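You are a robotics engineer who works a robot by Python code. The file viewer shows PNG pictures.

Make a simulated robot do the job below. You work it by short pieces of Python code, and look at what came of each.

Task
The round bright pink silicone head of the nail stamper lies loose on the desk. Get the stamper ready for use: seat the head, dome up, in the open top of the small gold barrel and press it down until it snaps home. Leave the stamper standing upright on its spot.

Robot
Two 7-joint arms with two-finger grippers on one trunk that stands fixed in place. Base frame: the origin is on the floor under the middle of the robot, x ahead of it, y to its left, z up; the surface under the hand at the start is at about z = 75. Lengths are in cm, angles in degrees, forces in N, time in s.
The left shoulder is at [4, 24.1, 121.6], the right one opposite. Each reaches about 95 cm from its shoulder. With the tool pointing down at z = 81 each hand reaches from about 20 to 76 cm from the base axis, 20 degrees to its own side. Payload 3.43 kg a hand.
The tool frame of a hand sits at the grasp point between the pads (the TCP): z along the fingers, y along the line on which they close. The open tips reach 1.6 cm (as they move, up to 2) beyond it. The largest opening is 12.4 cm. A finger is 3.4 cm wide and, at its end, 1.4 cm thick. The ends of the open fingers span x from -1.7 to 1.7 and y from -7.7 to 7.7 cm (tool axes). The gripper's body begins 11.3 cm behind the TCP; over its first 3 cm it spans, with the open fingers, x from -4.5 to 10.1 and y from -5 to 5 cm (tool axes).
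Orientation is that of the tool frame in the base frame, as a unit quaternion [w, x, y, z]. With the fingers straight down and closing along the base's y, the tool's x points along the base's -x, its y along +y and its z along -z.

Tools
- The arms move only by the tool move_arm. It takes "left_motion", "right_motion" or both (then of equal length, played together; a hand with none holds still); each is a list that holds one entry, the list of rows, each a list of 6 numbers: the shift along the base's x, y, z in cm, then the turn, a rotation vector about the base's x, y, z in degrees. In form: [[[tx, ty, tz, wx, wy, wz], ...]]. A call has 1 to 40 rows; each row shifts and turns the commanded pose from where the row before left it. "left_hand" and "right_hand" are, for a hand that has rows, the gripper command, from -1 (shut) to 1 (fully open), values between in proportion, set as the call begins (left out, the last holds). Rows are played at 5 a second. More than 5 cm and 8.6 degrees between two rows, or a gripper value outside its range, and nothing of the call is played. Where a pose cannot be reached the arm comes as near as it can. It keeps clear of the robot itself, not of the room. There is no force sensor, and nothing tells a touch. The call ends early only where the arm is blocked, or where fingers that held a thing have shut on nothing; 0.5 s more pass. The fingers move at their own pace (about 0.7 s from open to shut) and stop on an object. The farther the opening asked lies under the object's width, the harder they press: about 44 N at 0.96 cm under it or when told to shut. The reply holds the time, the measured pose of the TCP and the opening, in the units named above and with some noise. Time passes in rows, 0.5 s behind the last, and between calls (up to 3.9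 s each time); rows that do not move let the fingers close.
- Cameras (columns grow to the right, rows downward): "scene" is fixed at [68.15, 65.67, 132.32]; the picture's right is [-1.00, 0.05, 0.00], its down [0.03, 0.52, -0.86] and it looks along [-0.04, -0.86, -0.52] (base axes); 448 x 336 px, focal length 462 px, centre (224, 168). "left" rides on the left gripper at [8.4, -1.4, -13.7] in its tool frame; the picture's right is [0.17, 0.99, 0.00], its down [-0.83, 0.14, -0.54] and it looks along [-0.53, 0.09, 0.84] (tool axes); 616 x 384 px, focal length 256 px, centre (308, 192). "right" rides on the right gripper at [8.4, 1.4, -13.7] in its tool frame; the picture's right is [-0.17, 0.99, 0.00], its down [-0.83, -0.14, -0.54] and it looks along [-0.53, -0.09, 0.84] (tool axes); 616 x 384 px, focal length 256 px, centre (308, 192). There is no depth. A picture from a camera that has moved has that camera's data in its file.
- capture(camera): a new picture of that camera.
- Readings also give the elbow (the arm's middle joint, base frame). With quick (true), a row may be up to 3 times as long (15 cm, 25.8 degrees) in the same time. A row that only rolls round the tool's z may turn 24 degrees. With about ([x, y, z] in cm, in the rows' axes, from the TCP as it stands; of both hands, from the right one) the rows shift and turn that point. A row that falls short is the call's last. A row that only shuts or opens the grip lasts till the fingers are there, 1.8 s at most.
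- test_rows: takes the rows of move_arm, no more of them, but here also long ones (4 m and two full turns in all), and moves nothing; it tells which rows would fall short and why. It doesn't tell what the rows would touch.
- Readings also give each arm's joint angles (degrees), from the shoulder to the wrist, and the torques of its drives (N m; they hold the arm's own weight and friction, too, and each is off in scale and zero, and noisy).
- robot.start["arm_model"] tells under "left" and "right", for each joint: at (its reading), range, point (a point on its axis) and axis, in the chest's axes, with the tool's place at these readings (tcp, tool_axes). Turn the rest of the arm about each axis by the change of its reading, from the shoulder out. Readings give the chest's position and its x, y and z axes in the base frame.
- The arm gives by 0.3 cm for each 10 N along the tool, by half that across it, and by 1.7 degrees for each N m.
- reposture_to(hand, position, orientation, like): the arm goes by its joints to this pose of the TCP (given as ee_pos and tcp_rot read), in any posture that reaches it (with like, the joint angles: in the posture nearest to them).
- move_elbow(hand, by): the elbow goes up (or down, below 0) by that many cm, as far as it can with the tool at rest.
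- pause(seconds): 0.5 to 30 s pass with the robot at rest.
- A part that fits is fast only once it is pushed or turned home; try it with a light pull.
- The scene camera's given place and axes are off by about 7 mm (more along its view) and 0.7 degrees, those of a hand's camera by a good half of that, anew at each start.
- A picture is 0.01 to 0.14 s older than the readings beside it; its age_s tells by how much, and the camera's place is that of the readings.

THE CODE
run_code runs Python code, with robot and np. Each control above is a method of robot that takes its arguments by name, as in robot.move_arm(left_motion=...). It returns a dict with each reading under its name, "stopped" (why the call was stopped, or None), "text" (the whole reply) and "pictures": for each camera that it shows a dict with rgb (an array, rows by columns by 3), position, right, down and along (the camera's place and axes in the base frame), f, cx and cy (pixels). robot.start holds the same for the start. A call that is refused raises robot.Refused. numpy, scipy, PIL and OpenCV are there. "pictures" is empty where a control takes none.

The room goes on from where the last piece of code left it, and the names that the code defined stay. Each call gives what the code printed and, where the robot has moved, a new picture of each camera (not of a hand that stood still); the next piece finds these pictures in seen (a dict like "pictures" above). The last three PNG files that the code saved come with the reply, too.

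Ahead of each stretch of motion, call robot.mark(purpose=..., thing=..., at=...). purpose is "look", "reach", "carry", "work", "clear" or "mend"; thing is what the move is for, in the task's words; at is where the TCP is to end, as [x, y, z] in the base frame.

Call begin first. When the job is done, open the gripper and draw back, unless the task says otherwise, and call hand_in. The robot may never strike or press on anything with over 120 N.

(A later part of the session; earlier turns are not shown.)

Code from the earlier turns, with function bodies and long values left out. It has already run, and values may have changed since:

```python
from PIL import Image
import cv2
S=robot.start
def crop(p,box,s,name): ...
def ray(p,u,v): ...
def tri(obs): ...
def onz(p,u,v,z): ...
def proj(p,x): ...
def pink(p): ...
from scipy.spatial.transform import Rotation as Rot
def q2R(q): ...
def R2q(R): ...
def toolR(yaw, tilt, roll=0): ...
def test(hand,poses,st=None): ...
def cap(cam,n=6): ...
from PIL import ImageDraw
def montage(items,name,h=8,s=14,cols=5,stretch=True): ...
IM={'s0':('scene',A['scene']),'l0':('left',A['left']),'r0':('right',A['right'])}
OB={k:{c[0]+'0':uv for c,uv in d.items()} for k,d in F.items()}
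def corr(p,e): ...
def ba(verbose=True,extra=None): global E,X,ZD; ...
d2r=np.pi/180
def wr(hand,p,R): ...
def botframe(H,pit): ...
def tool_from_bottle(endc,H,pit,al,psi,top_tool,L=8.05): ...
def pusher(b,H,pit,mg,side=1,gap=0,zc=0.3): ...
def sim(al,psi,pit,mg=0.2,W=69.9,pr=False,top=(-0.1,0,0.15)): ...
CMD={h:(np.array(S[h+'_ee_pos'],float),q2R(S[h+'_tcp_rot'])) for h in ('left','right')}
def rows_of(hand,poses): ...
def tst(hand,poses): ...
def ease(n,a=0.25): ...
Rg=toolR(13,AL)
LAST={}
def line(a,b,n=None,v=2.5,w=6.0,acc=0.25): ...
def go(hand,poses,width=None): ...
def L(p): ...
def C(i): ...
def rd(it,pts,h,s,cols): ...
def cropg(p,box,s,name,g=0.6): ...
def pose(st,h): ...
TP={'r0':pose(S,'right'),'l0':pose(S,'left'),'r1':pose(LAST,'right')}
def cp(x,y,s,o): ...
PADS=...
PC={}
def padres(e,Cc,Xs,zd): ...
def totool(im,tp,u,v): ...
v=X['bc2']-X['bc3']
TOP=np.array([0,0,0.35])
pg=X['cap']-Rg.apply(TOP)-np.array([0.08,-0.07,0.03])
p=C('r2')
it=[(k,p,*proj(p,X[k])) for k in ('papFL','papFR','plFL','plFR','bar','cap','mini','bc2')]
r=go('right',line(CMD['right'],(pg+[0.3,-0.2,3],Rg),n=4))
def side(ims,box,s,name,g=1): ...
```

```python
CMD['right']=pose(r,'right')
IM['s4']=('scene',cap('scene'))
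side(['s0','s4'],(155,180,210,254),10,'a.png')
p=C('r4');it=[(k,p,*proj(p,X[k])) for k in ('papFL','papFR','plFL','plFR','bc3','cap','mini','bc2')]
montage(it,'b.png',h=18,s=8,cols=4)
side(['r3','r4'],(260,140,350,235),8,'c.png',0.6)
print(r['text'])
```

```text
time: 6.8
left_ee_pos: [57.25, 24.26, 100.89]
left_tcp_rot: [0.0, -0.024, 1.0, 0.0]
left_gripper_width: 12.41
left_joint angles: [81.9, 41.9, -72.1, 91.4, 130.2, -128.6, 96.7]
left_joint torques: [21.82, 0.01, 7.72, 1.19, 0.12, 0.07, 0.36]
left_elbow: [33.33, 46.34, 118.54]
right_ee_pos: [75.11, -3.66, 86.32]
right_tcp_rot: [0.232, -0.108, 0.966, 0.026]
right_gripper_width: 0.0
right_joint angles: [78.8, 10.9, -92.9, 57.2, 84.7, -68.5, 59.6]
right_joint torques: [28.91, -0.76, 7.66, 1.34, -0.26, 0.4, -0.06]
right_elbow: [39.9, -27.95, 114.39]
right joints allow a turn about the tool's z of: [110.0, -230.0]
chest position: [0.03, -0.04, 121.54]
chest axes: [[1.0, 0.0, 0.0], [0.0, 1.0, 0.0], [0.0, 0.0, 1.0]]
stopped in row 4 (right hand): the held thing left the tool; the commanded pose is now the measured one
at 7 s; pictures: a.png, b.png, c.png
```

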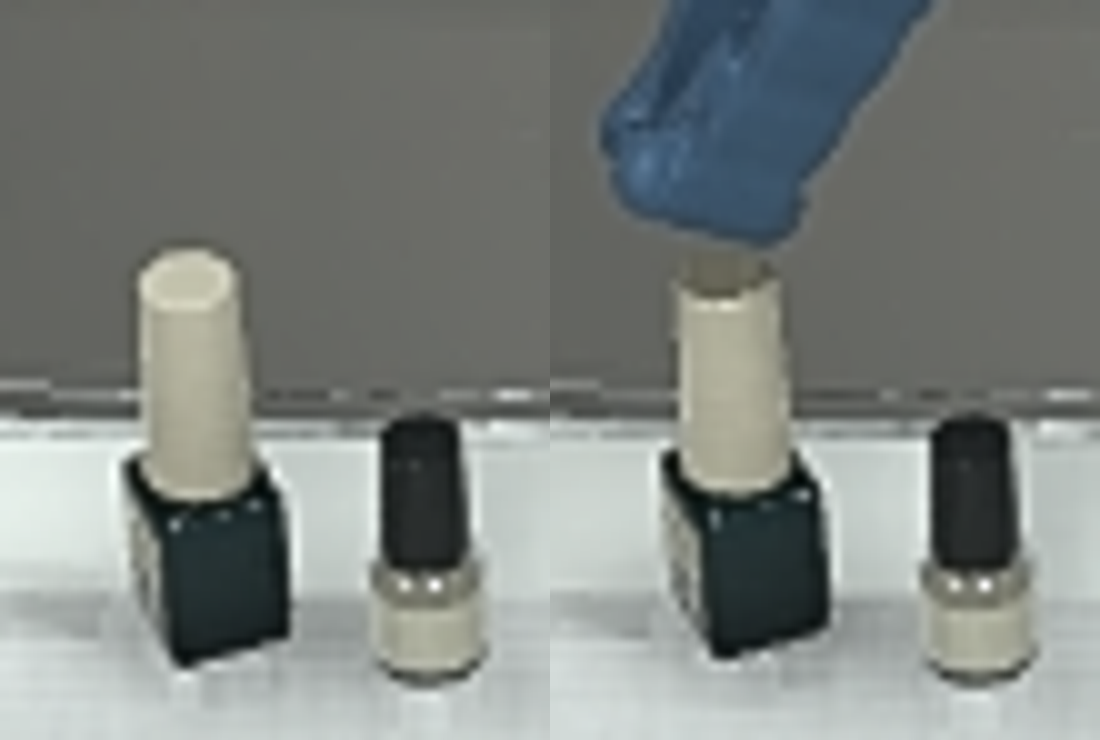

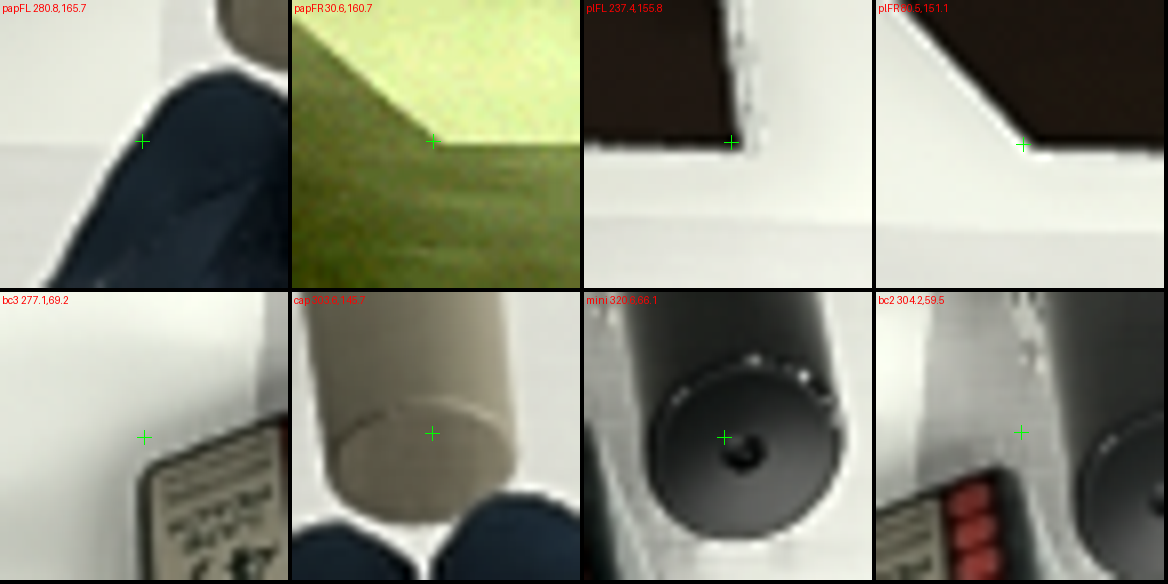

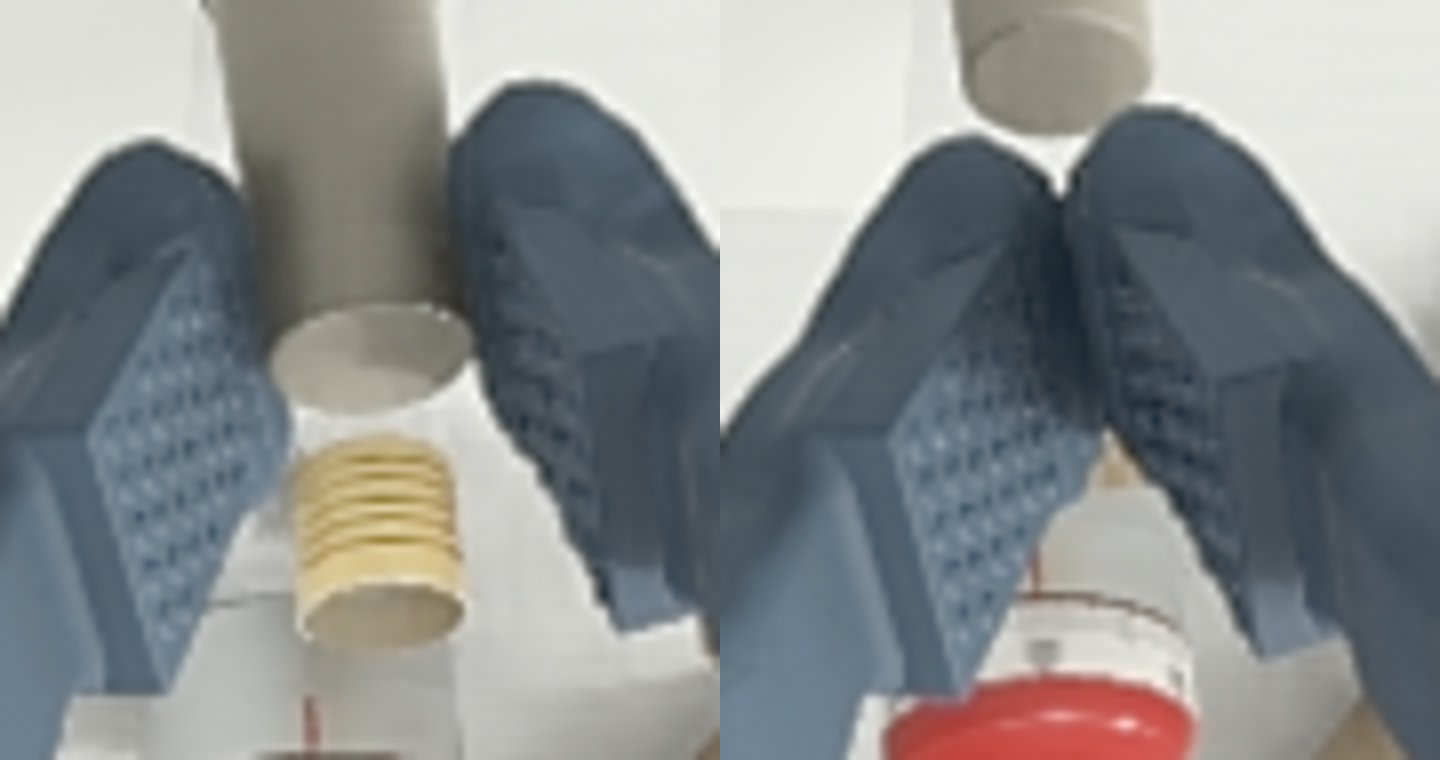

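```python
p=C('r4');it=[(k,p,*proj(p,X[k])) for k in ('papFL','papFR','plFL','plFR','bc3','cap','mini','bc2')]
o=rd(it,[None,(440,146),(743,150),(1031,148),None,(423,460),(744,452),None],18,8,4)
for k in ('papFR','plFL','plFR','mini'): OB[k]['r4']=o[k]
ba(verbose=False,extra=padres);print(ZD,X['bar'],X['cap'],E)
cap2=onz(C('r4'),*o['cap'],X['cap'][2]);print(cap2,onz(C('s4'),155+17.8,207.3,X['cap'][2]))
for tz in (0,-0.4,-0.8):
  for al in (15,20,25):
        o=sim(al,85,26,mg=-0.3,W=70.0,top=(0.2-(1.35-tz)*np.tan(al*d2r),0,tz))
        print(tz,al,*([o[0][1]]+[(a,int(b)) for a,b in o[4::4]] if o else []))
```

```text
75.02512963467662 [91.43957629 -1.57519368 77.68487489] [75.09510274 -3.40249435 83.08846854] {'scene': array([-0.57264174, -0.34527803, -0.40307725,  0.12011476, -0.46343009,
        0.19759466]), 'left': array([ 0.08295592,  0.20110524, -0.49511938,  0.13375802,  0.14757269,
        0.01239973]), 'right': array([ 0.23624636,  0.24917863, -0.67914532,  0.23187799, -0.16892996,
        0.15607996])}
[75.42929242 -3.4763656  83.08846854] [75.27813175 -3.65350107 83.08846854]
0 15 34.0 ([90.3, 0.0], 39) ([89.0, 1.6], 44) ([87.5, 3.0], 49) ([86.0, 4.2], 54) ([84.3, 5.4], 58) ([82.6, 6.4], 63)
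0 20 35.0 ([90.2, 0.0], 42) ([88.8, 1.4], 48) ([87.3, 2.7], 53) ([85.7, 3.9], 58) ([83.9, 4.9], 63) ([82.1, 5.7], 68)
0 25 34.0 ([90.2, -0.0], 44) ([88.7, 1.4], 51) ([87.2, 2.6], 57) ([85.4, 3.6], 63) ([83.6, 4.5], 68) ([81.8, 5.1], 73)
-0.4 15 30.0 ([90.4, 0.1], 36) ([89.1, 1.7], 41) ([87.8, 3.1], 46) ([86.3, 4.5], 51) ([84.7, 5.7], 56) ([83.0, 6.8], 61)
-0.4 20 28.0 ([90.4, 0.1], 38) ([89.1, 1.6], 44) ([87.6, 3.0], 50) ([86.0, 4.2], 56) ([84.3, 5.3], 61) ([82.6, 6.2], 66)
-0.4 25
-0.8 15
-0.8 20
-0.8 25
at 7 s; pictures: none, as the robot has not moved
```

```python
def rows_of(hand,poses):
    p,R=CMD[hand];rows=[]
    for p2,R2 in poses:
        rows.append([round(float(v),4)+0.0 for v in list(np.array(p2)-p)+list((R2*R.inv()).as_rotvec(degrees=True))]);p=np.array(p2);R=R2
    return rows
AL=21;TOP=np.array([-0.45,0,-0.3]);cap2=np.array([75.35,-3.55,83.09])
Rg=toolR(16,AL);pg=cap2-Rg.apply(TOP)
robot.mark(purpose='mend',thing='nail polish bottle, whose cap slid out of the fingertips',at=L(pg))
r=go('right',[CMD['right']],width=3.4)
r=go('right',line(CMD['right'],(pg,Rg),n=4))
IM['r5']=('right',cap('right'));TP['r5']=pose(r,'right')
r=go('right',[CMD['right']]*2,width=1.35)
IM['r6']=('right',cap('right'));TP['r6']=pose(r,'right');GRASP_R=CMD['right']
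r=go('right',line(CMD['right'],(pg+[0,0,0.7],Rg),n=2))
IM['r7']=('right',cap('right'));TP['r7']=pose(r,'right')
side(['r5','r6','r7'],(260,90,350,240),5,'a.png',0.8)
```

```text
t 7.6 stopped None pos [75.11, -3.66, 86.32] err [0. 0. 0.] [-0.03 -0.    0.11] w 3.39
  q [78.8, 10.9, -92.9, 57.2, 84.7, -68.5, 59.5] tq [27.77, -1.44, 8.0, 1.01, -0.3, 0.31, -0.03] elbow [39.9, -27.95, 114.39]
t 9.0 stopped None pos [75.11, -3.53, 82.53] err [ 0.06  0.11 -0.12] [ 0.06  0.18 -0.08] w 3.39
  q [75.7, 5.3, -90.3, 43.9, 91.1, -70.1, 46.3] tq [28.06, -2.09, 6.12, 1.25, -0.26, 0.39, -0.07] elbow [39.54, -24.28, 112.37]
t 10.4 stopped None pos [75.12, -3.52, 82.51] err [ 0.07  0.12 -0.14] [0.17 0.08 0.05] w 1.9
  q [75.7, 5.2, -90.3, 43.8, 91.0, -70.1, 46.3] tq [28.57, -2.01, 6.41, 2.02, -0.17, 0.34, -0.05] elbow [39.64, -24.28, 112.41]
t 11.3 stopped None pos [74.99, -3.79, 83.36] err [-0.06 -0.15  0.01] [0.17 0.08 0.05] w 1.9
  q [76.2, 5.8, -90.1, 44.9, 91.3, -70.9, 47.0] tq [29.19, -0.86, 6.9, 1.87, -0.09, 0.27, -0.05] elbow [39.7, -24.61, 112.74]
at 11 s; pictures: scene, right, a.png
```

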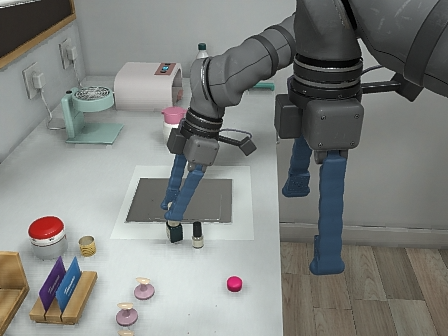

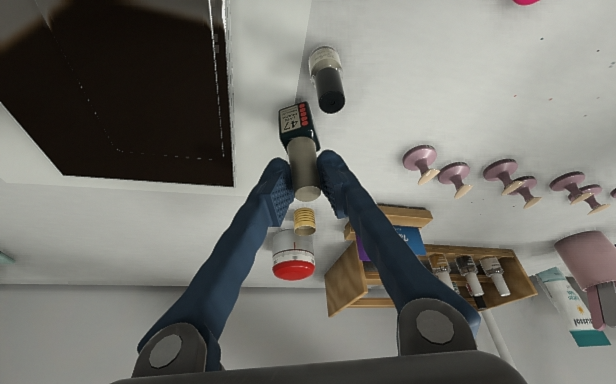

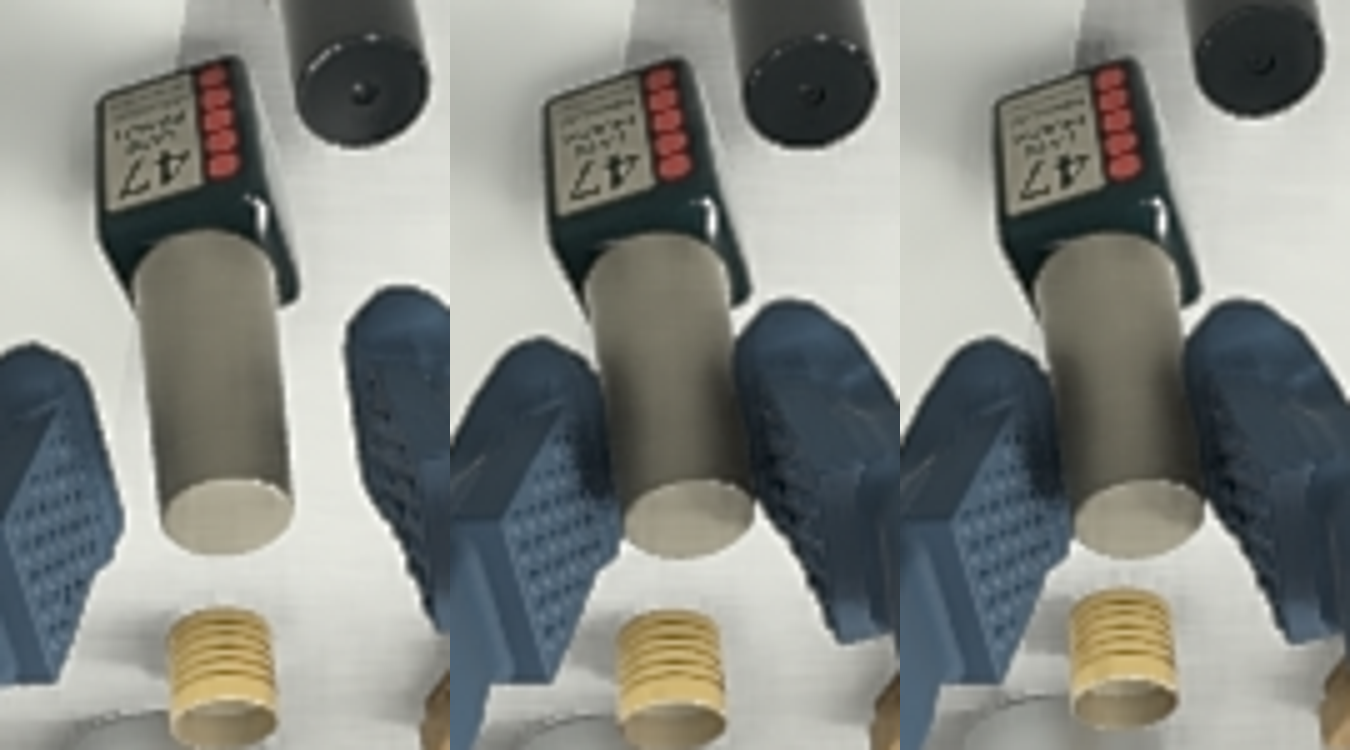

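```python
def track(i0,i1,box):
    a=cv2.cvtColor(np.asarray(IM[i0][1]['rgb']).astype(np.float32),cv2.COLOR_RGB2GRAY);b=cv2.cvtColor(np.asarray(IM[i1][1]['rgb']).astype(np.float32),cv2.COLOR_RGB2GRAY)
    t=a[box[1]:box[3],box[0]:box[2]];W=np.array([[1,0,box[0]],[0,1,box[1]]],np.float32)
    m=cv2.matchTemplate(b[max(0,box[1]-25):box[3]+25,box[0]-25:box[2]+25],t,cv2.TM_CCOEFF_NORMED);_,_,_,loc=cv2.minMaxLoc(m);W[:,2]+=np.array(loc)-25
    cc,W=cv2.findTransformECC(t,b,W,cv2.MOTION_TRANSLATION,(3,100,1e-6),None,3)
    return round(cc,3),(W[:,2]-box[:2]).round(2)
LB=(282,106,304,136)
print(track('r5','r6',LB),track('r6','r7',LB))
robot.mark(purpose='carry',thing='nail polish bottle, to the far side of the gold barrel',at=[87.0,-8.0,79.6])
r=go('right',line(CMD['right'],(pg+[0.2,-0.4,2.0],Rg),n=3))
IM['r8']=('right',cap('right'));TP['r8']=pose(r,'right')
print(track('r7','r8',LB))
side(['r6','r7','r8'],(260,90,350,240),5,'a.png',0.8)
```

```text
(0.987, array([-0.08,  0.59])) (0.992, array([ 0.03, -0.1 ]))
t 12.2 stopped None pos [75.18, -4.06, 84.65] err [-0.07 -0.02  0.  ] [0.15 0.08 0.16] w 1.9
  q [77.2, 6.6, -89.5, 46.1, 92.1, -72.5, 47.4] tq [29.68, -1.31, 7.26, 1.65, -0.18, 0.3, -0.05] elbow [39.67, -25.22, 113.69]
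(0.996, array([ 0.01, -0.01]))
at 12 s; pictures: scene, right, a.png
```

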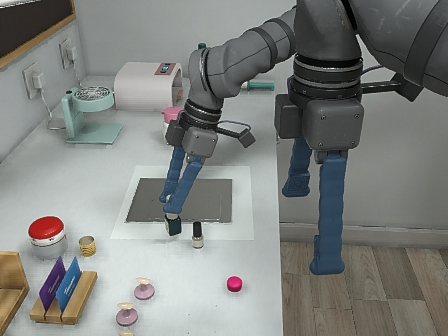

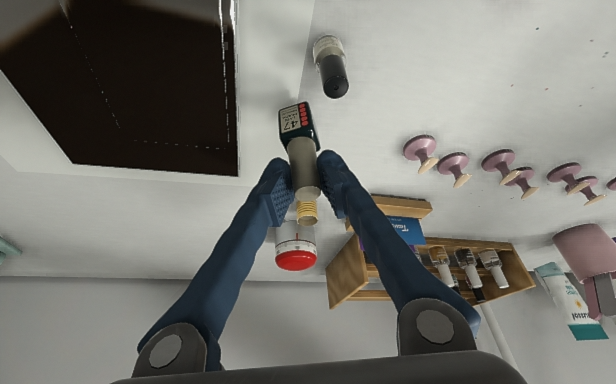

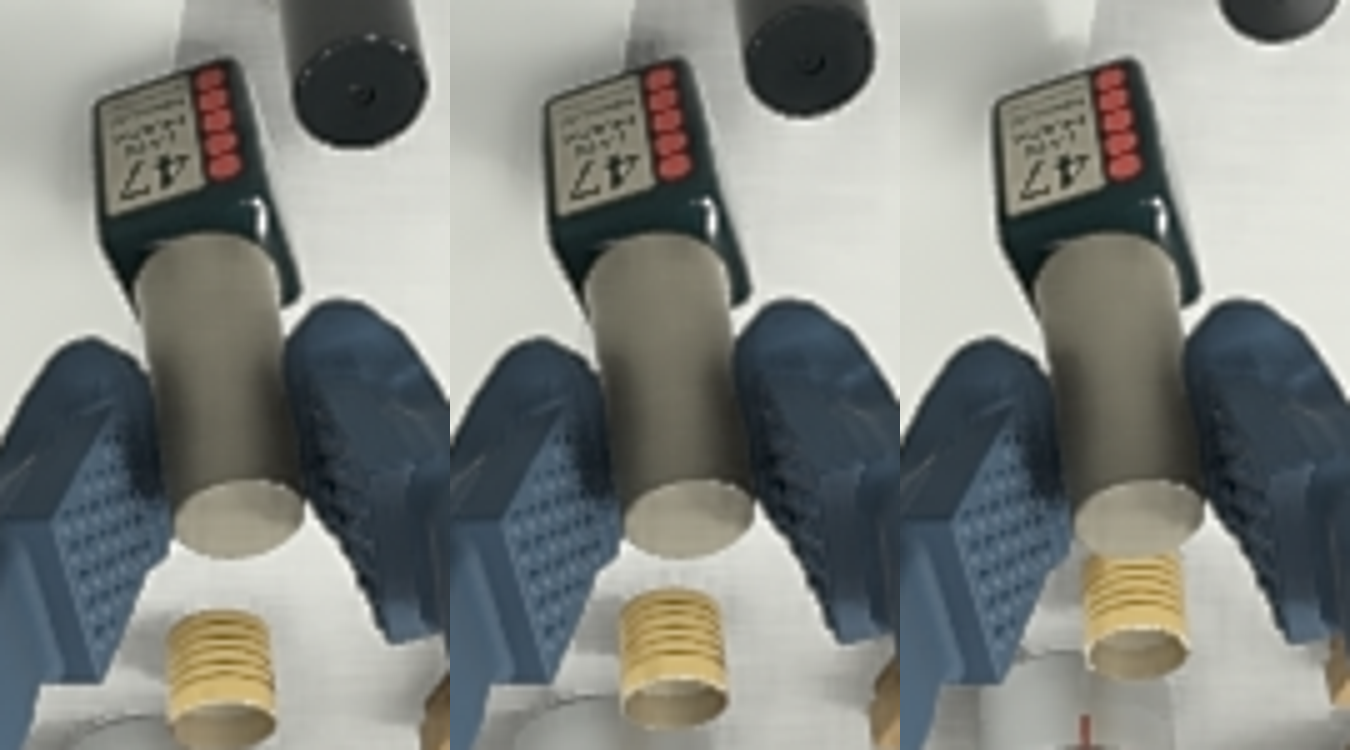

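```python
p=C('r6');o6=(260,90)
c3=onz(p,*cp(93,102,5,o6),ZD);c2=onz(p,*cp(237,53,5,o6),ZD);ct=onz(p,*cp(239,519,5,o6),X['cap'][2])
v=c2-c3;fh=np.degrees(np.arctan2(v[1],v[0]))-90;print(fh,np.linalg.norm(v))
e1=np.array([np.cos(fh*d2r),np.sin(fh*d2r),0]);cb=(c2+c3)/2+e1*1.1
print(cb,ct,'mini resid',proj(p,X['mini'])-cp(360,90,5,o6),'bar',proj(p,X['bar'])-cp(222,727,5,o6))
BOT0=cb.copy();LB_=X['cap'][2]-ZD
# bottle frame: columns a (cap->bottom), n (pushing face normal), up
a=cb-ct;a/=np.linalg.norm(a);n=-e1-a*(a@-e1);n/=np.linalg.norm(n)
Rb=Rot.from_matrix(np.array([a,n,np.cross(a,n)]).T)
p6,R6=TP['r6'];BT=(R6.inv().apply(cb-p6),R6.inv()*Rb);print(BT[0],BT[1].as_matrix().round(3),R6.inv().apply(ct-p6))
HN,HU=1.1,1.22
def tfb(endc,H,pit,roll=0):
    Rb=Rot.from_matrix(np.array(botframe(H,pit)).T)*Rot.from_euler('x',roll,degrees=True);R=Rb*BT[1].inv();return np.array(endc)-R.apply(BT[0]),R
def pusher(b,H,pit,mg,side=1,gap=0,zc=0.3):
    a,n,up=botframe(H,pit);ah=np.array([np.cos(H*d2r),np.sin(H*d2r),0])
    return np.array([b[0],b[1],ZD+zc])-side*n*(1.43+HN+gap)+ah*mg+up*HU
def PP(b,H,pit,mg,**k): return tfb(pusher(b,H,pit,mg,**k),H,pit)
def sim(pit,mg,W,b=None,zc=0.3):
    b=(X['bar'][:2] if b is None else np.array(b)).copy();out=[]
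    for i in range(30):
        Hs=[H for H in np.arange(14,100,.5) if wr('right',*PP(b,H,pit,mg,zc=zc))<W]
        if not Hs: break
        H=max(Hs);out.append((b.round(2).tolist(),H));b=b+0.5*np.array([-np.sin(H*d2r),np.cos(H*d2r)])
    return out
for mg in (0,-0.2,-0.4):
  for W in (69.9,70.05):
    o=sim(26,mg,W);print(mg,W,*([(a,int(b)) for a,b in o[::4]] if o else []))
hov=PP(X['bar'],30,26,-0.6,gap=1.2,zc=2.0);print(hov[0],wr('right',*hov))
for mg in (-0.3,-0.2,-0.1,0,0.1,0.3):
    q=PP(X['bar'],30,26,mg);print(mg,round(wr('right',*q),2),tst('right',[hov,q]))
```

```text
25.790098717468865 2.497761499236025
[75.38800625 -3.7386091  75.02512963] [75.46482059 -3.3584808  83.08846854] mini resid [-0.83307121  0.34040019] bar [-0.12805374 -0.80103941]
[ 2.49392028 -0.30868241  7.05889357] [[ 0.378  0.91   0.173]
 [-0.046 -0.168  0.985]
 [ 0.925 -0.38  -0.022]] [-0.55805929  0.06179691 -0.4054214 ]
0 69.9
0 70.05
-0.2 69.9
-0.2 70.05
-0.4 69.9
-0.4 70.05
[87.2510087  -7.88042078 81.42643987] 69.45355395878403
-0.3 70.15 every row is in reach
-0.2 70.24 every row is in reach
-0.1 70.33 every row is in reach
0 70.41 right hand would fall short: row 2 (row 2: joint 7 at its end (1 is at the shoulder); short by 0.4 cm and 0.0 degrees; no clear posture reaches the last pose from here)
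0.1 70.5 right hand would fall short: row 2 (row 2: joint 7 at its end (1 is at the shoulder); short by 0.6 cm and 0.0 degrees; no clear posture reaches the last pose from here)
0.3 70.67 right hand would fall short: row 2 (row 2: joint 7 at its end (1 is at the shoulder); short by 0.9 cm and 0.0 degrees; no clear posture reaches the last pose from here)
at 12 s; pictures: scene
```

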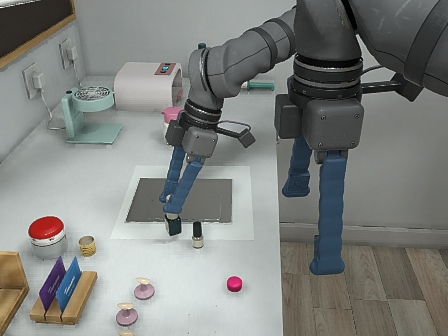

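```python
ZB=X['bar'][2];BAR0=X['bar'].copy()
def OH(b,H,pit,roll,s=0.7,t=-0.2,gap=0,dz=0):
    Rb=(Rot.from_matrix(np.array(botframe(H,pit)).T)*Rot.from_euler('x',roll,degrees=True));a,n,up=Rb.as_matrix().T
    u=np.array([n[0],n[1],0]);u/=np.linalg.norm(u)
    c=np.array([b[0],b[1],ZB+dz])-u*(1.43+gap)
    return tfb(c-n*HN+a*s-up*t,H,pit,roll),u,np.degrees(np.arcsin(-n[2]))
def sim2(pit,roll,W,s=0.7,umax=172):
    b=BAR0[:2].copy();out=[]
    for i in range(30):
        Hs=[H for H in np.arange(14,100,.5) if wr('right',*OH(b,H,pit,roll,s)[0])<W and np.degrees(np.arctan2(*OH(b,H,pit,roll,s)[1][1::-1]))%360<umax]
        if not Hs: break
        H=max(Hs);q,u,el=OH(b,H,pit,roll,s);out.append((b.round(1).tolist(),H,round(np.degrees(np.arctan2(u[1],u[0])))));b=b+0.5*u[:2]
    return out,el if out else None
for pit in (30,36,42):
  for roll in (-30,-38):
    for W in (69.5,69.9):
        o,el=sim2(pit,roll,W);print(pit,roll,W,el and round(el),*[(a,float(b),c) for a,b,c in o[::7]])
```

```text
30 -30 69.5 None
30 -30 69.9 None
30 -38 69.5 None
30 -38 69.9 None
36 -30 69.5 None
36 -30 69.9 None
36 -38 69.5 None
36 -38 69.9 None
42 -30 69.5 None
42 -30 69.9 None
42 -38 69.5 None
42 -38 69.9 None
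at 12 s; pictures: none, as the robot has not moved
```

```python
def hd(u): return np.degrees(np.arctan2(u[1],u[0]))
for pit,roll in ((26,0),(28,-30),(34,-30),(40,-30),(34,-38)):
  for s,t in ((0.7,-0.2),(0.3,-0.2),(0.3,-0.7),(0.3,0.6)):
    print(pit,roll,s,t,[(H,round(float(wr('right',*OH(BAR0,H,pit,roll,s,t)[0])),2),round(hd(OH(BAR0,H,pit,roll,s,t)[1]))) for H in (15,20,25,30,35,40)])
for mg in (-0.3,-0.5): print('low',mg,[(H,round(float(wr('right',*PP(BAR0,H,26,mg))),2)) for H in (15,20,25,30,35,40)])
```

```text
26 0 0.7 -0.2 [(15, 71.22, 105), (20, 70.58, 110), (25, 70.19, 115), (30, 70.07, 120), (35, 70.21, 125), (40, 70.62, 130)]
26 0 0.3 -0.2 [(15, 70.82, 105), (20, 70.18, 110), (25, 69.8, 115), (30, 69.68, 120), (35, 69.84, 125), (40, 70.26, 130)]
26 0 0.3 -0.7 [(15, 70.83, 105), (20, 70.19, 110), (25, 69.8, 115), (30, 69.68, 120), (35, 69.83, 125), (40, 70.24, 130)]
26 0 0.3 0.6 [(15, 70.81, 105), (20, 70.17, 110), (25, 69.8, 115), (30, 69.69, 120), (35, 69.86, 125), (40, 70.3, 130)]
28 -30 0.7 -0.2 [(15, 71.42, 120), (20, 70.86, 125), (25, 70.58, 130), (30, 70.57, 135), (35, 70.83, 140), (40, 71.35, 145)]
28 -30 0.3 -0.2 [(15, 71.02, 120), (20, 70.46, 125), (25, 70.18, 130), (30, 70.18, 135), (35, 70.45, 140), (40, 71.0, 145)]
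28 -30 0.3 -0.7 [(15, 71.04, 120), (20, 70.46, 125), (25, 70.15, 130), (30, 70.11, 135), (35, 70.35, 140), (40, 70.86, 145)]
28 -30 0.3 0.6 [(15, 70.99, 120), (20, 70.48, 125), (25, 70.25, 130), (30, 70.3, 135), (35, 70.62, 140), (40, 71.22, 145)]
34 -30 0.7 -0.2 [(15, 71.33, 123), (20, 70.77, 128), (25, 70.46, 133), (30, 70.42, 138), (35, 70.63, 143), (40, 71.1, 148)]
34 -30 0.3 -0.2 [(15, 70.94, 123), (20, 70.38, 128), (25, 70.07, 133), (30, 70.03, 138), (35, 70.26, 143), (40, 70.74, 148)]
34 -30 0.3 -0.7 [(15, 71.03, 123), (20, 70.44, 128), (25, 70.1, 133), (30, 70.03, 138), (35, 70.22, 143), (40, 70.67, 148)]
34 -30 0.3 0.6 [(15, 70.81, 123), (20, 70.29, 128), (25, 70.04, 133), (30, 70.05, 138), (35, 70.33, 143), (40, 70.87, 148)]
40 -30 0.7 -0.2 [(15, 71.71, 125), (20, 71.14, 130), (25, 70.8, 135), (30, 70.71, 140), (35, 70.87, 145), (40, 71.26, 150)]
40 -30 0.3 -0.2 [(15, 71.33, 125), (20, 70.75, 130), (25, 70.42, 135), (30, 70.34, 140), (35, 70.51, 145), (40, 70.92, 150)]
40 -30 0.3 -0.7 [(15, 71.48, 125), (20, 70.88, 130), (25, 70.51, 135), (30, 70.4, 140), (35, 70.53, 145), (40, 70.9, 150)]
40 -30 0.3 0.6 [(15, 71.09, 125), (20, 70.57, 130), (25, 70.29, 135), (30, 70.26, 140), (35, 70.48, 145), (40, 70.95, 150)]
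34 -38 0.7 -0.2 [(15, 71.26, 129), (20, 70.76, 134), (25, 70.52, 139), (30, 70.54, 144), (35, 70.82, 149), (40, 71.37, 154)]
34 -38 0.3 -0.2 [(15, 70.87, 129), (20, 70.37, 134), (25, 70.13, 139), (30, 70.16, 144), (35, 70.45, 149), (40, 71.01, 154)]
34 -38 0.3 -0.7 [(15, 70.95, 129), (20, 70.41, 134), (25, 70.13, 139), (30, 70.12, 144), (35, 70.38, 149), (40, 70.9, 154)]
34 -38 0.3 0.6 [(15, 70.75, 129), (20, 70.3, 134), (25, 70.13, 139), (30, 70.22, 144), (35, 70.58, 149), (40, 71.2, 154)]
low -0.3 [(15, 71.28), (20, 70.64), (25, 70.26), (30, 70.15), (35, 70.31), (40, 70.74)]
low -0.5 [(15, 71.1), (20, 70.46), (25, 70.09), (30, 69.98), (35, 70.15), (40, 70.59)]
at 12 s; pictures: none, as the robot has not moved
```

```python
KS=np.array([0,1,2,4,7,10,13]);KV=np.array([[30,30,-17,.3],[31.5,33,-27,.4],[34,34,-31,.6],[41,35,-32,.8],[51,37,-32,1.0],[57,38,-32,1.1],[59,38,-32,1.1]])
def key(d): return [np.interp(d,KS,KV[:,j]) for j in range(4)]
def sweep(b,d0,d1,st=0.1):
    b=np.array(b[:2],float);out=[]
    for d in np.arange(d0,d1+1e-6,st):
        q,u,el=OH(b,*key(d));out.append((d,b.copy(),q,u,el));b=b+st*u[:2]
    return out
SW=sweep(BAR0,0,13)
def lowpts(q):
    pts=np.array([[x,y,z] for x in (-4.5,3) for y in (-5.5,5.5) for z in (-11.3,-14.3)]+[[x,y,z] for x in (7,11) for y in (-1.5,4.5) for z in (-11.3,-15)]);w=q[0]+q[1].apply(pts);return w[np.argmin(w[:,2])].round(1)
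for d,b,q,u,el in SW[::10]: print(round(d,1),b.round(2),round(hd(u)),round(el),q[0].round(1),round(wr('right',*q),2),lowpts(q))
tang=np.array([np.cos(104.5*d2r),np.sin(104.5*d2r),0])
q0=SW[0][2];hov=(q0[0]-1.1*tang+[-0.1,0,0.25],q0[1]);print(wr('right',*hov))
sw0=line(CMD['right'],hov,w=6.5);n=len(sw0);ss=ease(n)
sw0=[(p+np.array([0,-1.5,2.0])*np.sin(np.pi*s),R) for (p,R),s in zip(sw0,ss)]
for q in sw0[::2]: print(q[0].round(1),'end',(q[0]+q[1].apply(BT[0])).round(1),round(wr('right',*q),1),lowpts(q))
print(n,tst('right',sw0+[s[2] for s in SW[::10]]))
```

```text
0.0 [91.44 -1.58] 129 15 [87.5 -6.2 81.7] 69.86 [74.6 -6.5 80.3]
1.0 [90.77 -0.84] 137 22 [87.3 -5.2 82. ] 69.68 [73.1  1.6 80.3]
2.0 [90.01 -0.19] 143 25 [87.  -4.5 82. ] 69.51 [72.3  1.1 79.7]
3.0 [89.19  0.39] 147 26 [86.5 -4.  82. ] 69.25 [71.5  0.6 79.7]
4.0 [88.34  0.92] 151 26 [86.  -3.5 82. ] 69.03 [70.8  0.  79.7]
5.0 [87.46  1.38] 154 26 [85.5 -3.1 82. ] 68.79 [70.  -0.5 79.8]
6.0 [86.54  1.79] 158 25 [84.9 -2.7 82. ] 68.6 [69.3 -1.  80. ]
7.0 [85.61  2.14] 162 25 [84.3 -2.4 82.1] 68.44 [68.6 -1.6 80.1]
8.0 [84.65  2.44] 164 25 [83.6 -2.1 82.1] 68.04 [67.8 -1.9 80.2]
9.0 [83.69  2.7 ] 166 25 [82.8 -1.8 82.1] 67.65 [67.  -2.1 80.2]
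10.0 [82.71  2.93] 168 25 [82.  -1.6 82.1] 67.26 [66.3 -2.4 80.3]
11.0 [81.73  3.13] 169 25 [81.1 -1.4 82.1] 66.57 [65.4 -2.4 80.3]
12.0 [80.75  3.32] 169 25 [80.1 -1.2 82.1] 65.88 [64.4 -2.4 80.3]
13.0 [79.77  3.5 ] 170 25 [79.2 -1.  82.1] 65.19 [63.5 -2.4 80.3]
69.67616334905742
[75.3 -4.1 84.7] end [75.6 -4.3 77.2] 66.7 [61.9 -9.4 91.2]
[76.1 -4.6 84.9] end [76.6 -4.3 77.4] 66.3 [62.1 -9.4 90.7]
[77.5 -5.5 85.2] end [78.6 -4.4 77.9] 65.5 [62.8 -9.1 89.6]
[79.3 -6.4 85.5] end [81.1 -4.5 78.4] 65.0 [63.8 -8.2 88.4]
[81.  -7.  85.4] end [83.6 -4.5 78.8] 64.8 [65.2 -6.9 87. ]
[82.7 -7.4 84.9] end [86.3 -4.5 79. ] 65.2 [67.1 -5.  85.6]
[84.5 -7.6 84. ] end [88.9 -4.4 78.9] 66.2 [69.3 -2.9 84.1]
[86.2 -7.5 83. ] end [91.4 -4.3 78.6] 67.8 [73.4 -9.4 82.5]
[87.3 -7.4 82.2] end [92.9 -4.3 78.3] 69.2 [74.4 -8.  81. ]
[87.6 -7.3 81.9] end [93.5 -4.4 78.2] 69.7 [74.8 -7.5 80.6]
19 every row is in reach
at 12 s; pictures: scene
```

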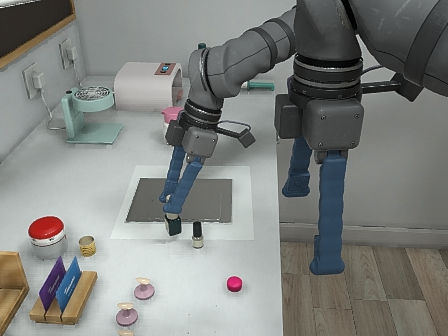

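```python
sw0=line(CMD['right'],hov,w=6.5);n=len(sw0);ss=ease(n)
sw0=[(p+np.array([0,-2.5,2.0])*max(0,np.sin(np.pi*s**1.5))**0.8,R) for (p,R),s in zip(sw0,ss)]
g=np.array([[a,b*HN,c*HU] for a in np.linspace(-3.3,0,8) for b in np.linspace(-1,1,9) for c in np.linspace(-1,1,9)])
def botpts(q): return q[0]+q[1].apply(BT[0]+BT[1].apply(g))
def dcyl(w,c,r,zt): return np.hypot(np.maximum(0,np.hypot(w[:,0]-c[0],w[:,1]-c[1])-r),np.maximum(0,w[:,2]-zt)).min().round(2)
cl=[(float(dcyl(botpts(q),BAR0,1.43,ZB)),float(dcyl(botpts(q),(98.5,-2.6),3.3,80.3))) for q in sw0];print(cl)
t=tst('right',sw0);print(t)
if 'every row' in t and min(min(c) for c in cl)>0.7:
    robot.mark(purpose='carry',thing='nail polish bottle, to the far side of the gold barrel',at=L(hov[0]))
    r=go('right',sw0)
    IM['r9']=('right',cap('right'));TP['r9']=pose(r,'right');IM['s9']=('scene',cap('scene'))
    print(track('r8','r9',LB))
    crop(IM['s9'][1],(20,130,260,290),5,'a.png');crop(IM['r9'][1],(220,70,400,230),6,'b.png')
```

```text
[(13.22, 18.13), (12.9, 17.82), (12.36, 17.26), (11.6, 16.46), (10.61, 15.43), (9.46, 14.33), (8.23, 13.18), (7.08, 11.9), (6.03, 10.59), (5.14, 9.31), (4.44, 8.04), (3.95, 6.81), (3.35, 5.6), (2.57, 4.41), (1.9, 3.29), (1.43, 2.42), (1.18, 1.78), (1.05, 1.38), (0.98, 1.22)]
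every row is in reach
t 16.6 stopped None pos [87.71, -7.28, 81.82] err [ 0.08  0.03 -0.08] [-0.05 -0.07  0.02] w 1.9
  q [57.2, -3.5, -52.8, 22.0, -20.5, -17.8, 150.3] tq [28.28, -3.2, 2.56, 6.19, -0.39, 0.45, 0.02] elbow [36.0, -19.55, 103.32]
(0.959, array([0.06, 0.15]))
at 17 s; pictures: scene, right, a.png, b.png
```

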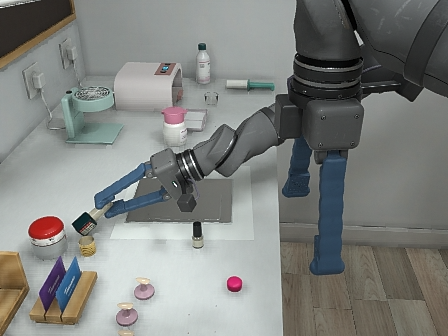

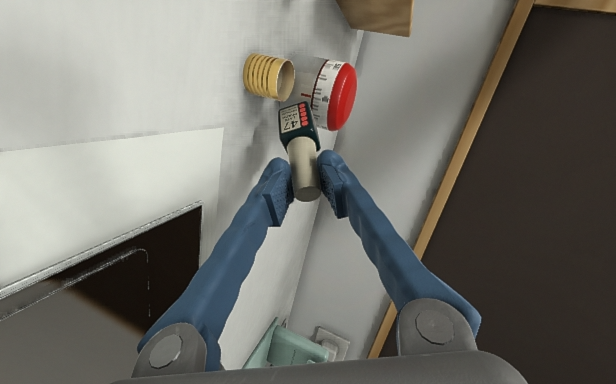

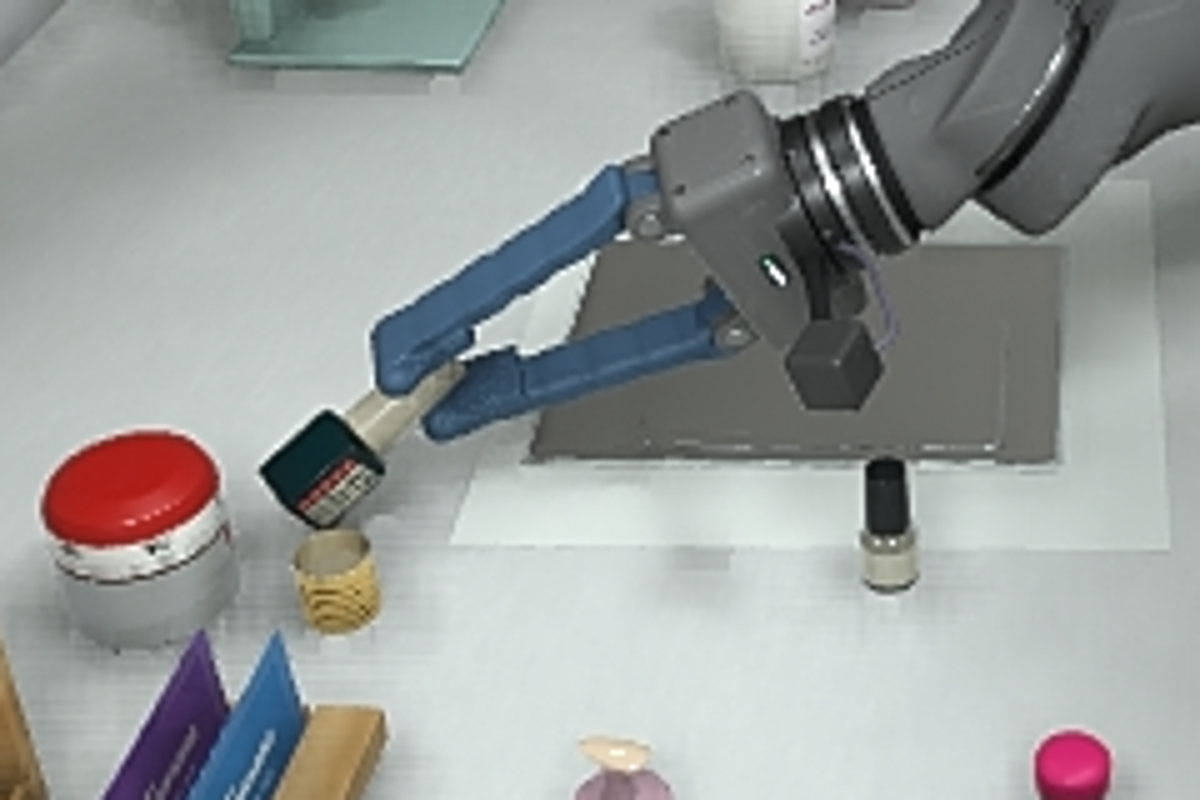

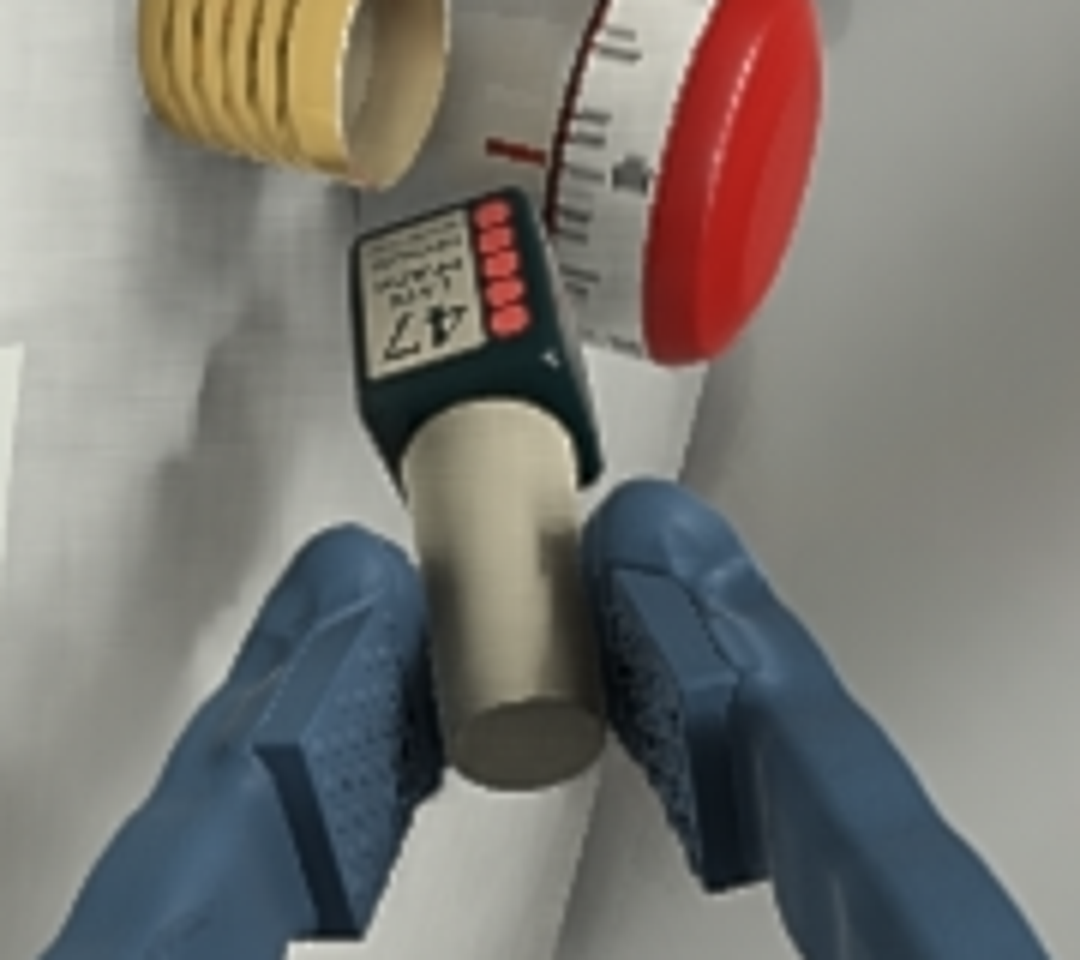

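```python
def circ(c,r,z=None,n=60):
    t=np.linspace(0,2*np.pi,n);return np.stack([c[0]+r*np.cos(t),c[1]+r*np.sin(t),np.full(n,c[2] if z is None else z)],1)
def botlines(q,Lb=3.2):
    f=lambda P_:q[0]+q[1].apply(BT[0]+BT[1].apply(np.array(P_,float)))
    sq=[(1,1),(1,-1),(-1,-1),(-1,1),(1,1)]
    return [f([[a,b*HN,c*HU] for b,c in sq]) for a in (0,-Lb)]+[f([[0,b*HN,c*HU],[-Lb,b*HN,c*HU]]) for b,c in sq[:4]]
def over(p,box,s,lines,name,g=1,col=(0,255,255)):
    im=Image.fromarray((255*(np.asarray(p['rgb'])/255.)**g).astype(np.uint8)).crop(box);im=im.resize((im.width*s,im.height*s),Image.BICUBIC);d=ImageDraw.Draw(im)
    for l in lines: d.line([tuple(v) for v in (proj(p,l)-box[:2])*s],fill=col)
    im.save(name)
Ls=[circ(BAR0,1.43),circ(BAR0,1.43,ZD)]+botlines(TP['r9'])
over(C('r9'),(232,40,332,160),9,Ls,'a.png');over(C('s9'),(62,200,122,264),16,Ls,'b.png')
p=C('r9');it=[(k,p,*proj(p,X[k])) for k in ('papFL','plFL')]
montage(it,'c.png',h=18,s=8,cols=4)
```

```text
at 17 s; pictures: a.png, b.png, c.png
```

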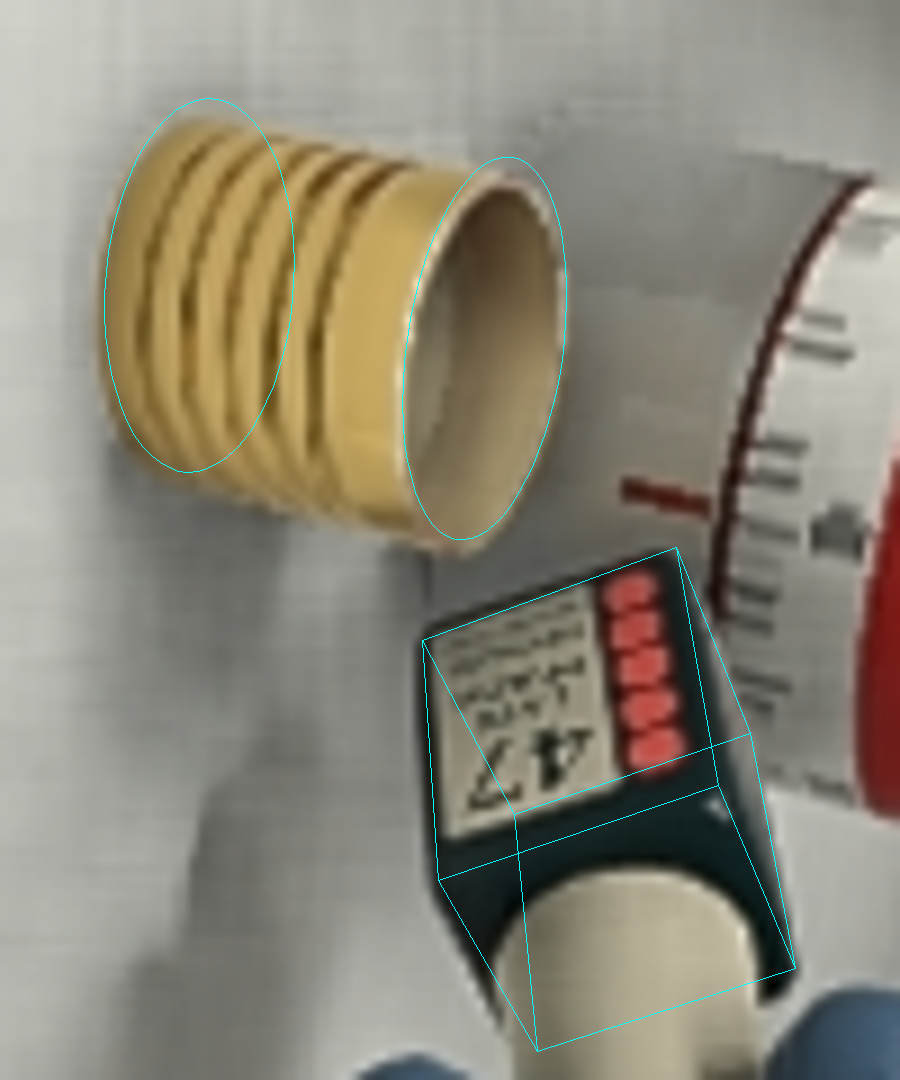

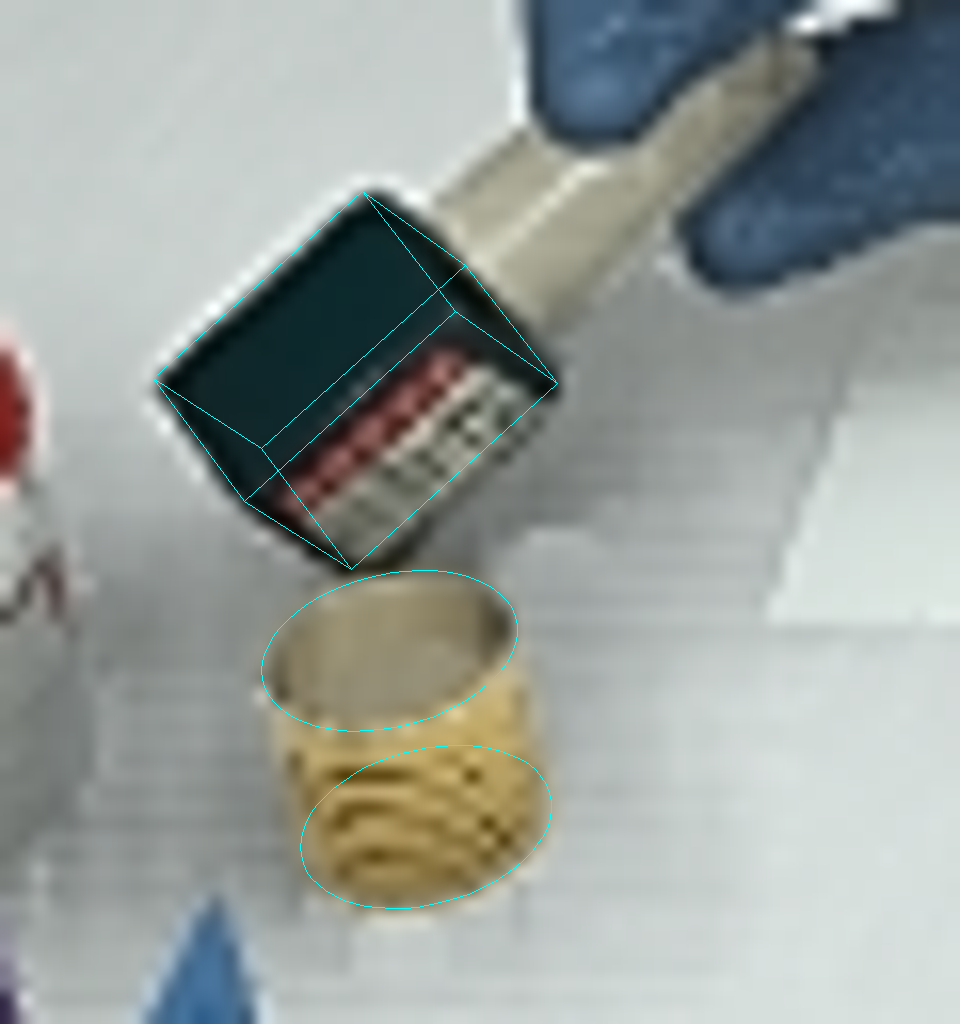

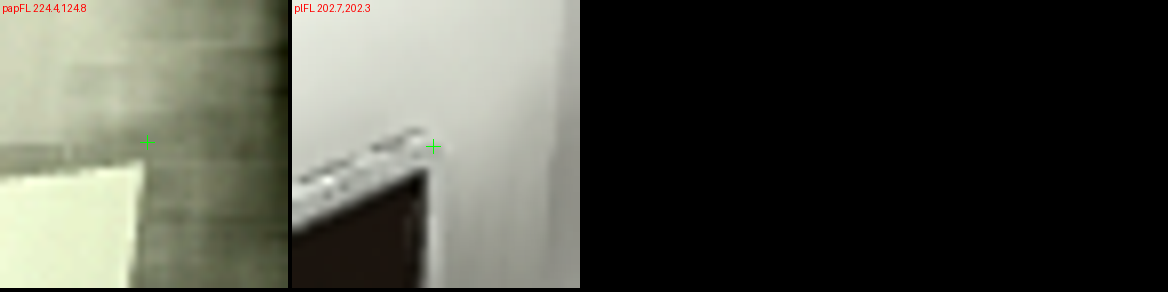

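```python
robot.mark(purpose='work',thing='small gold barrel, drawn into reach with the bottle',at=L(SW[-1][2][0]))
ps=line(CMD['right'],q0,n=3,acc=0.01)+[SW[2][2],SW[4][2]]
t=tst('right',ps);print(t)
r=go('right',ps)
IM['r10']=('right',cap('right'));TP['r10']=pose(r,'right');IM['s10']=('scene',cap('scene'))
b=np.r_[SW[4][1],ZB]
Ls=[circ(b,1.43),circ(b,1.43,ZD)]+botlines(TP['r10'])
over(C('r10'),(232,40,332,160),8,Ls,'a.png');over(C('s10'),(62,200,122,264),14,Ls,'b.png')
```

```text
every row is in reach
t 18.1 stopped None pos [87.5, -5.91, 81.83] err [ 0.1  -0.07  0.04] [-0.09 -0.06 -0.02] w 1.9
  q [57.6, -4.8, -53.9, 20.6, -22.8, -16.9, 148.6] tq [27.93, -3.95, 2.02, 6.3, -0.38, 0.39, 0.06] elbow [35.43, -18.51, 103.59]
at 18 s; pictures: scene, right, a.png, b.png
```

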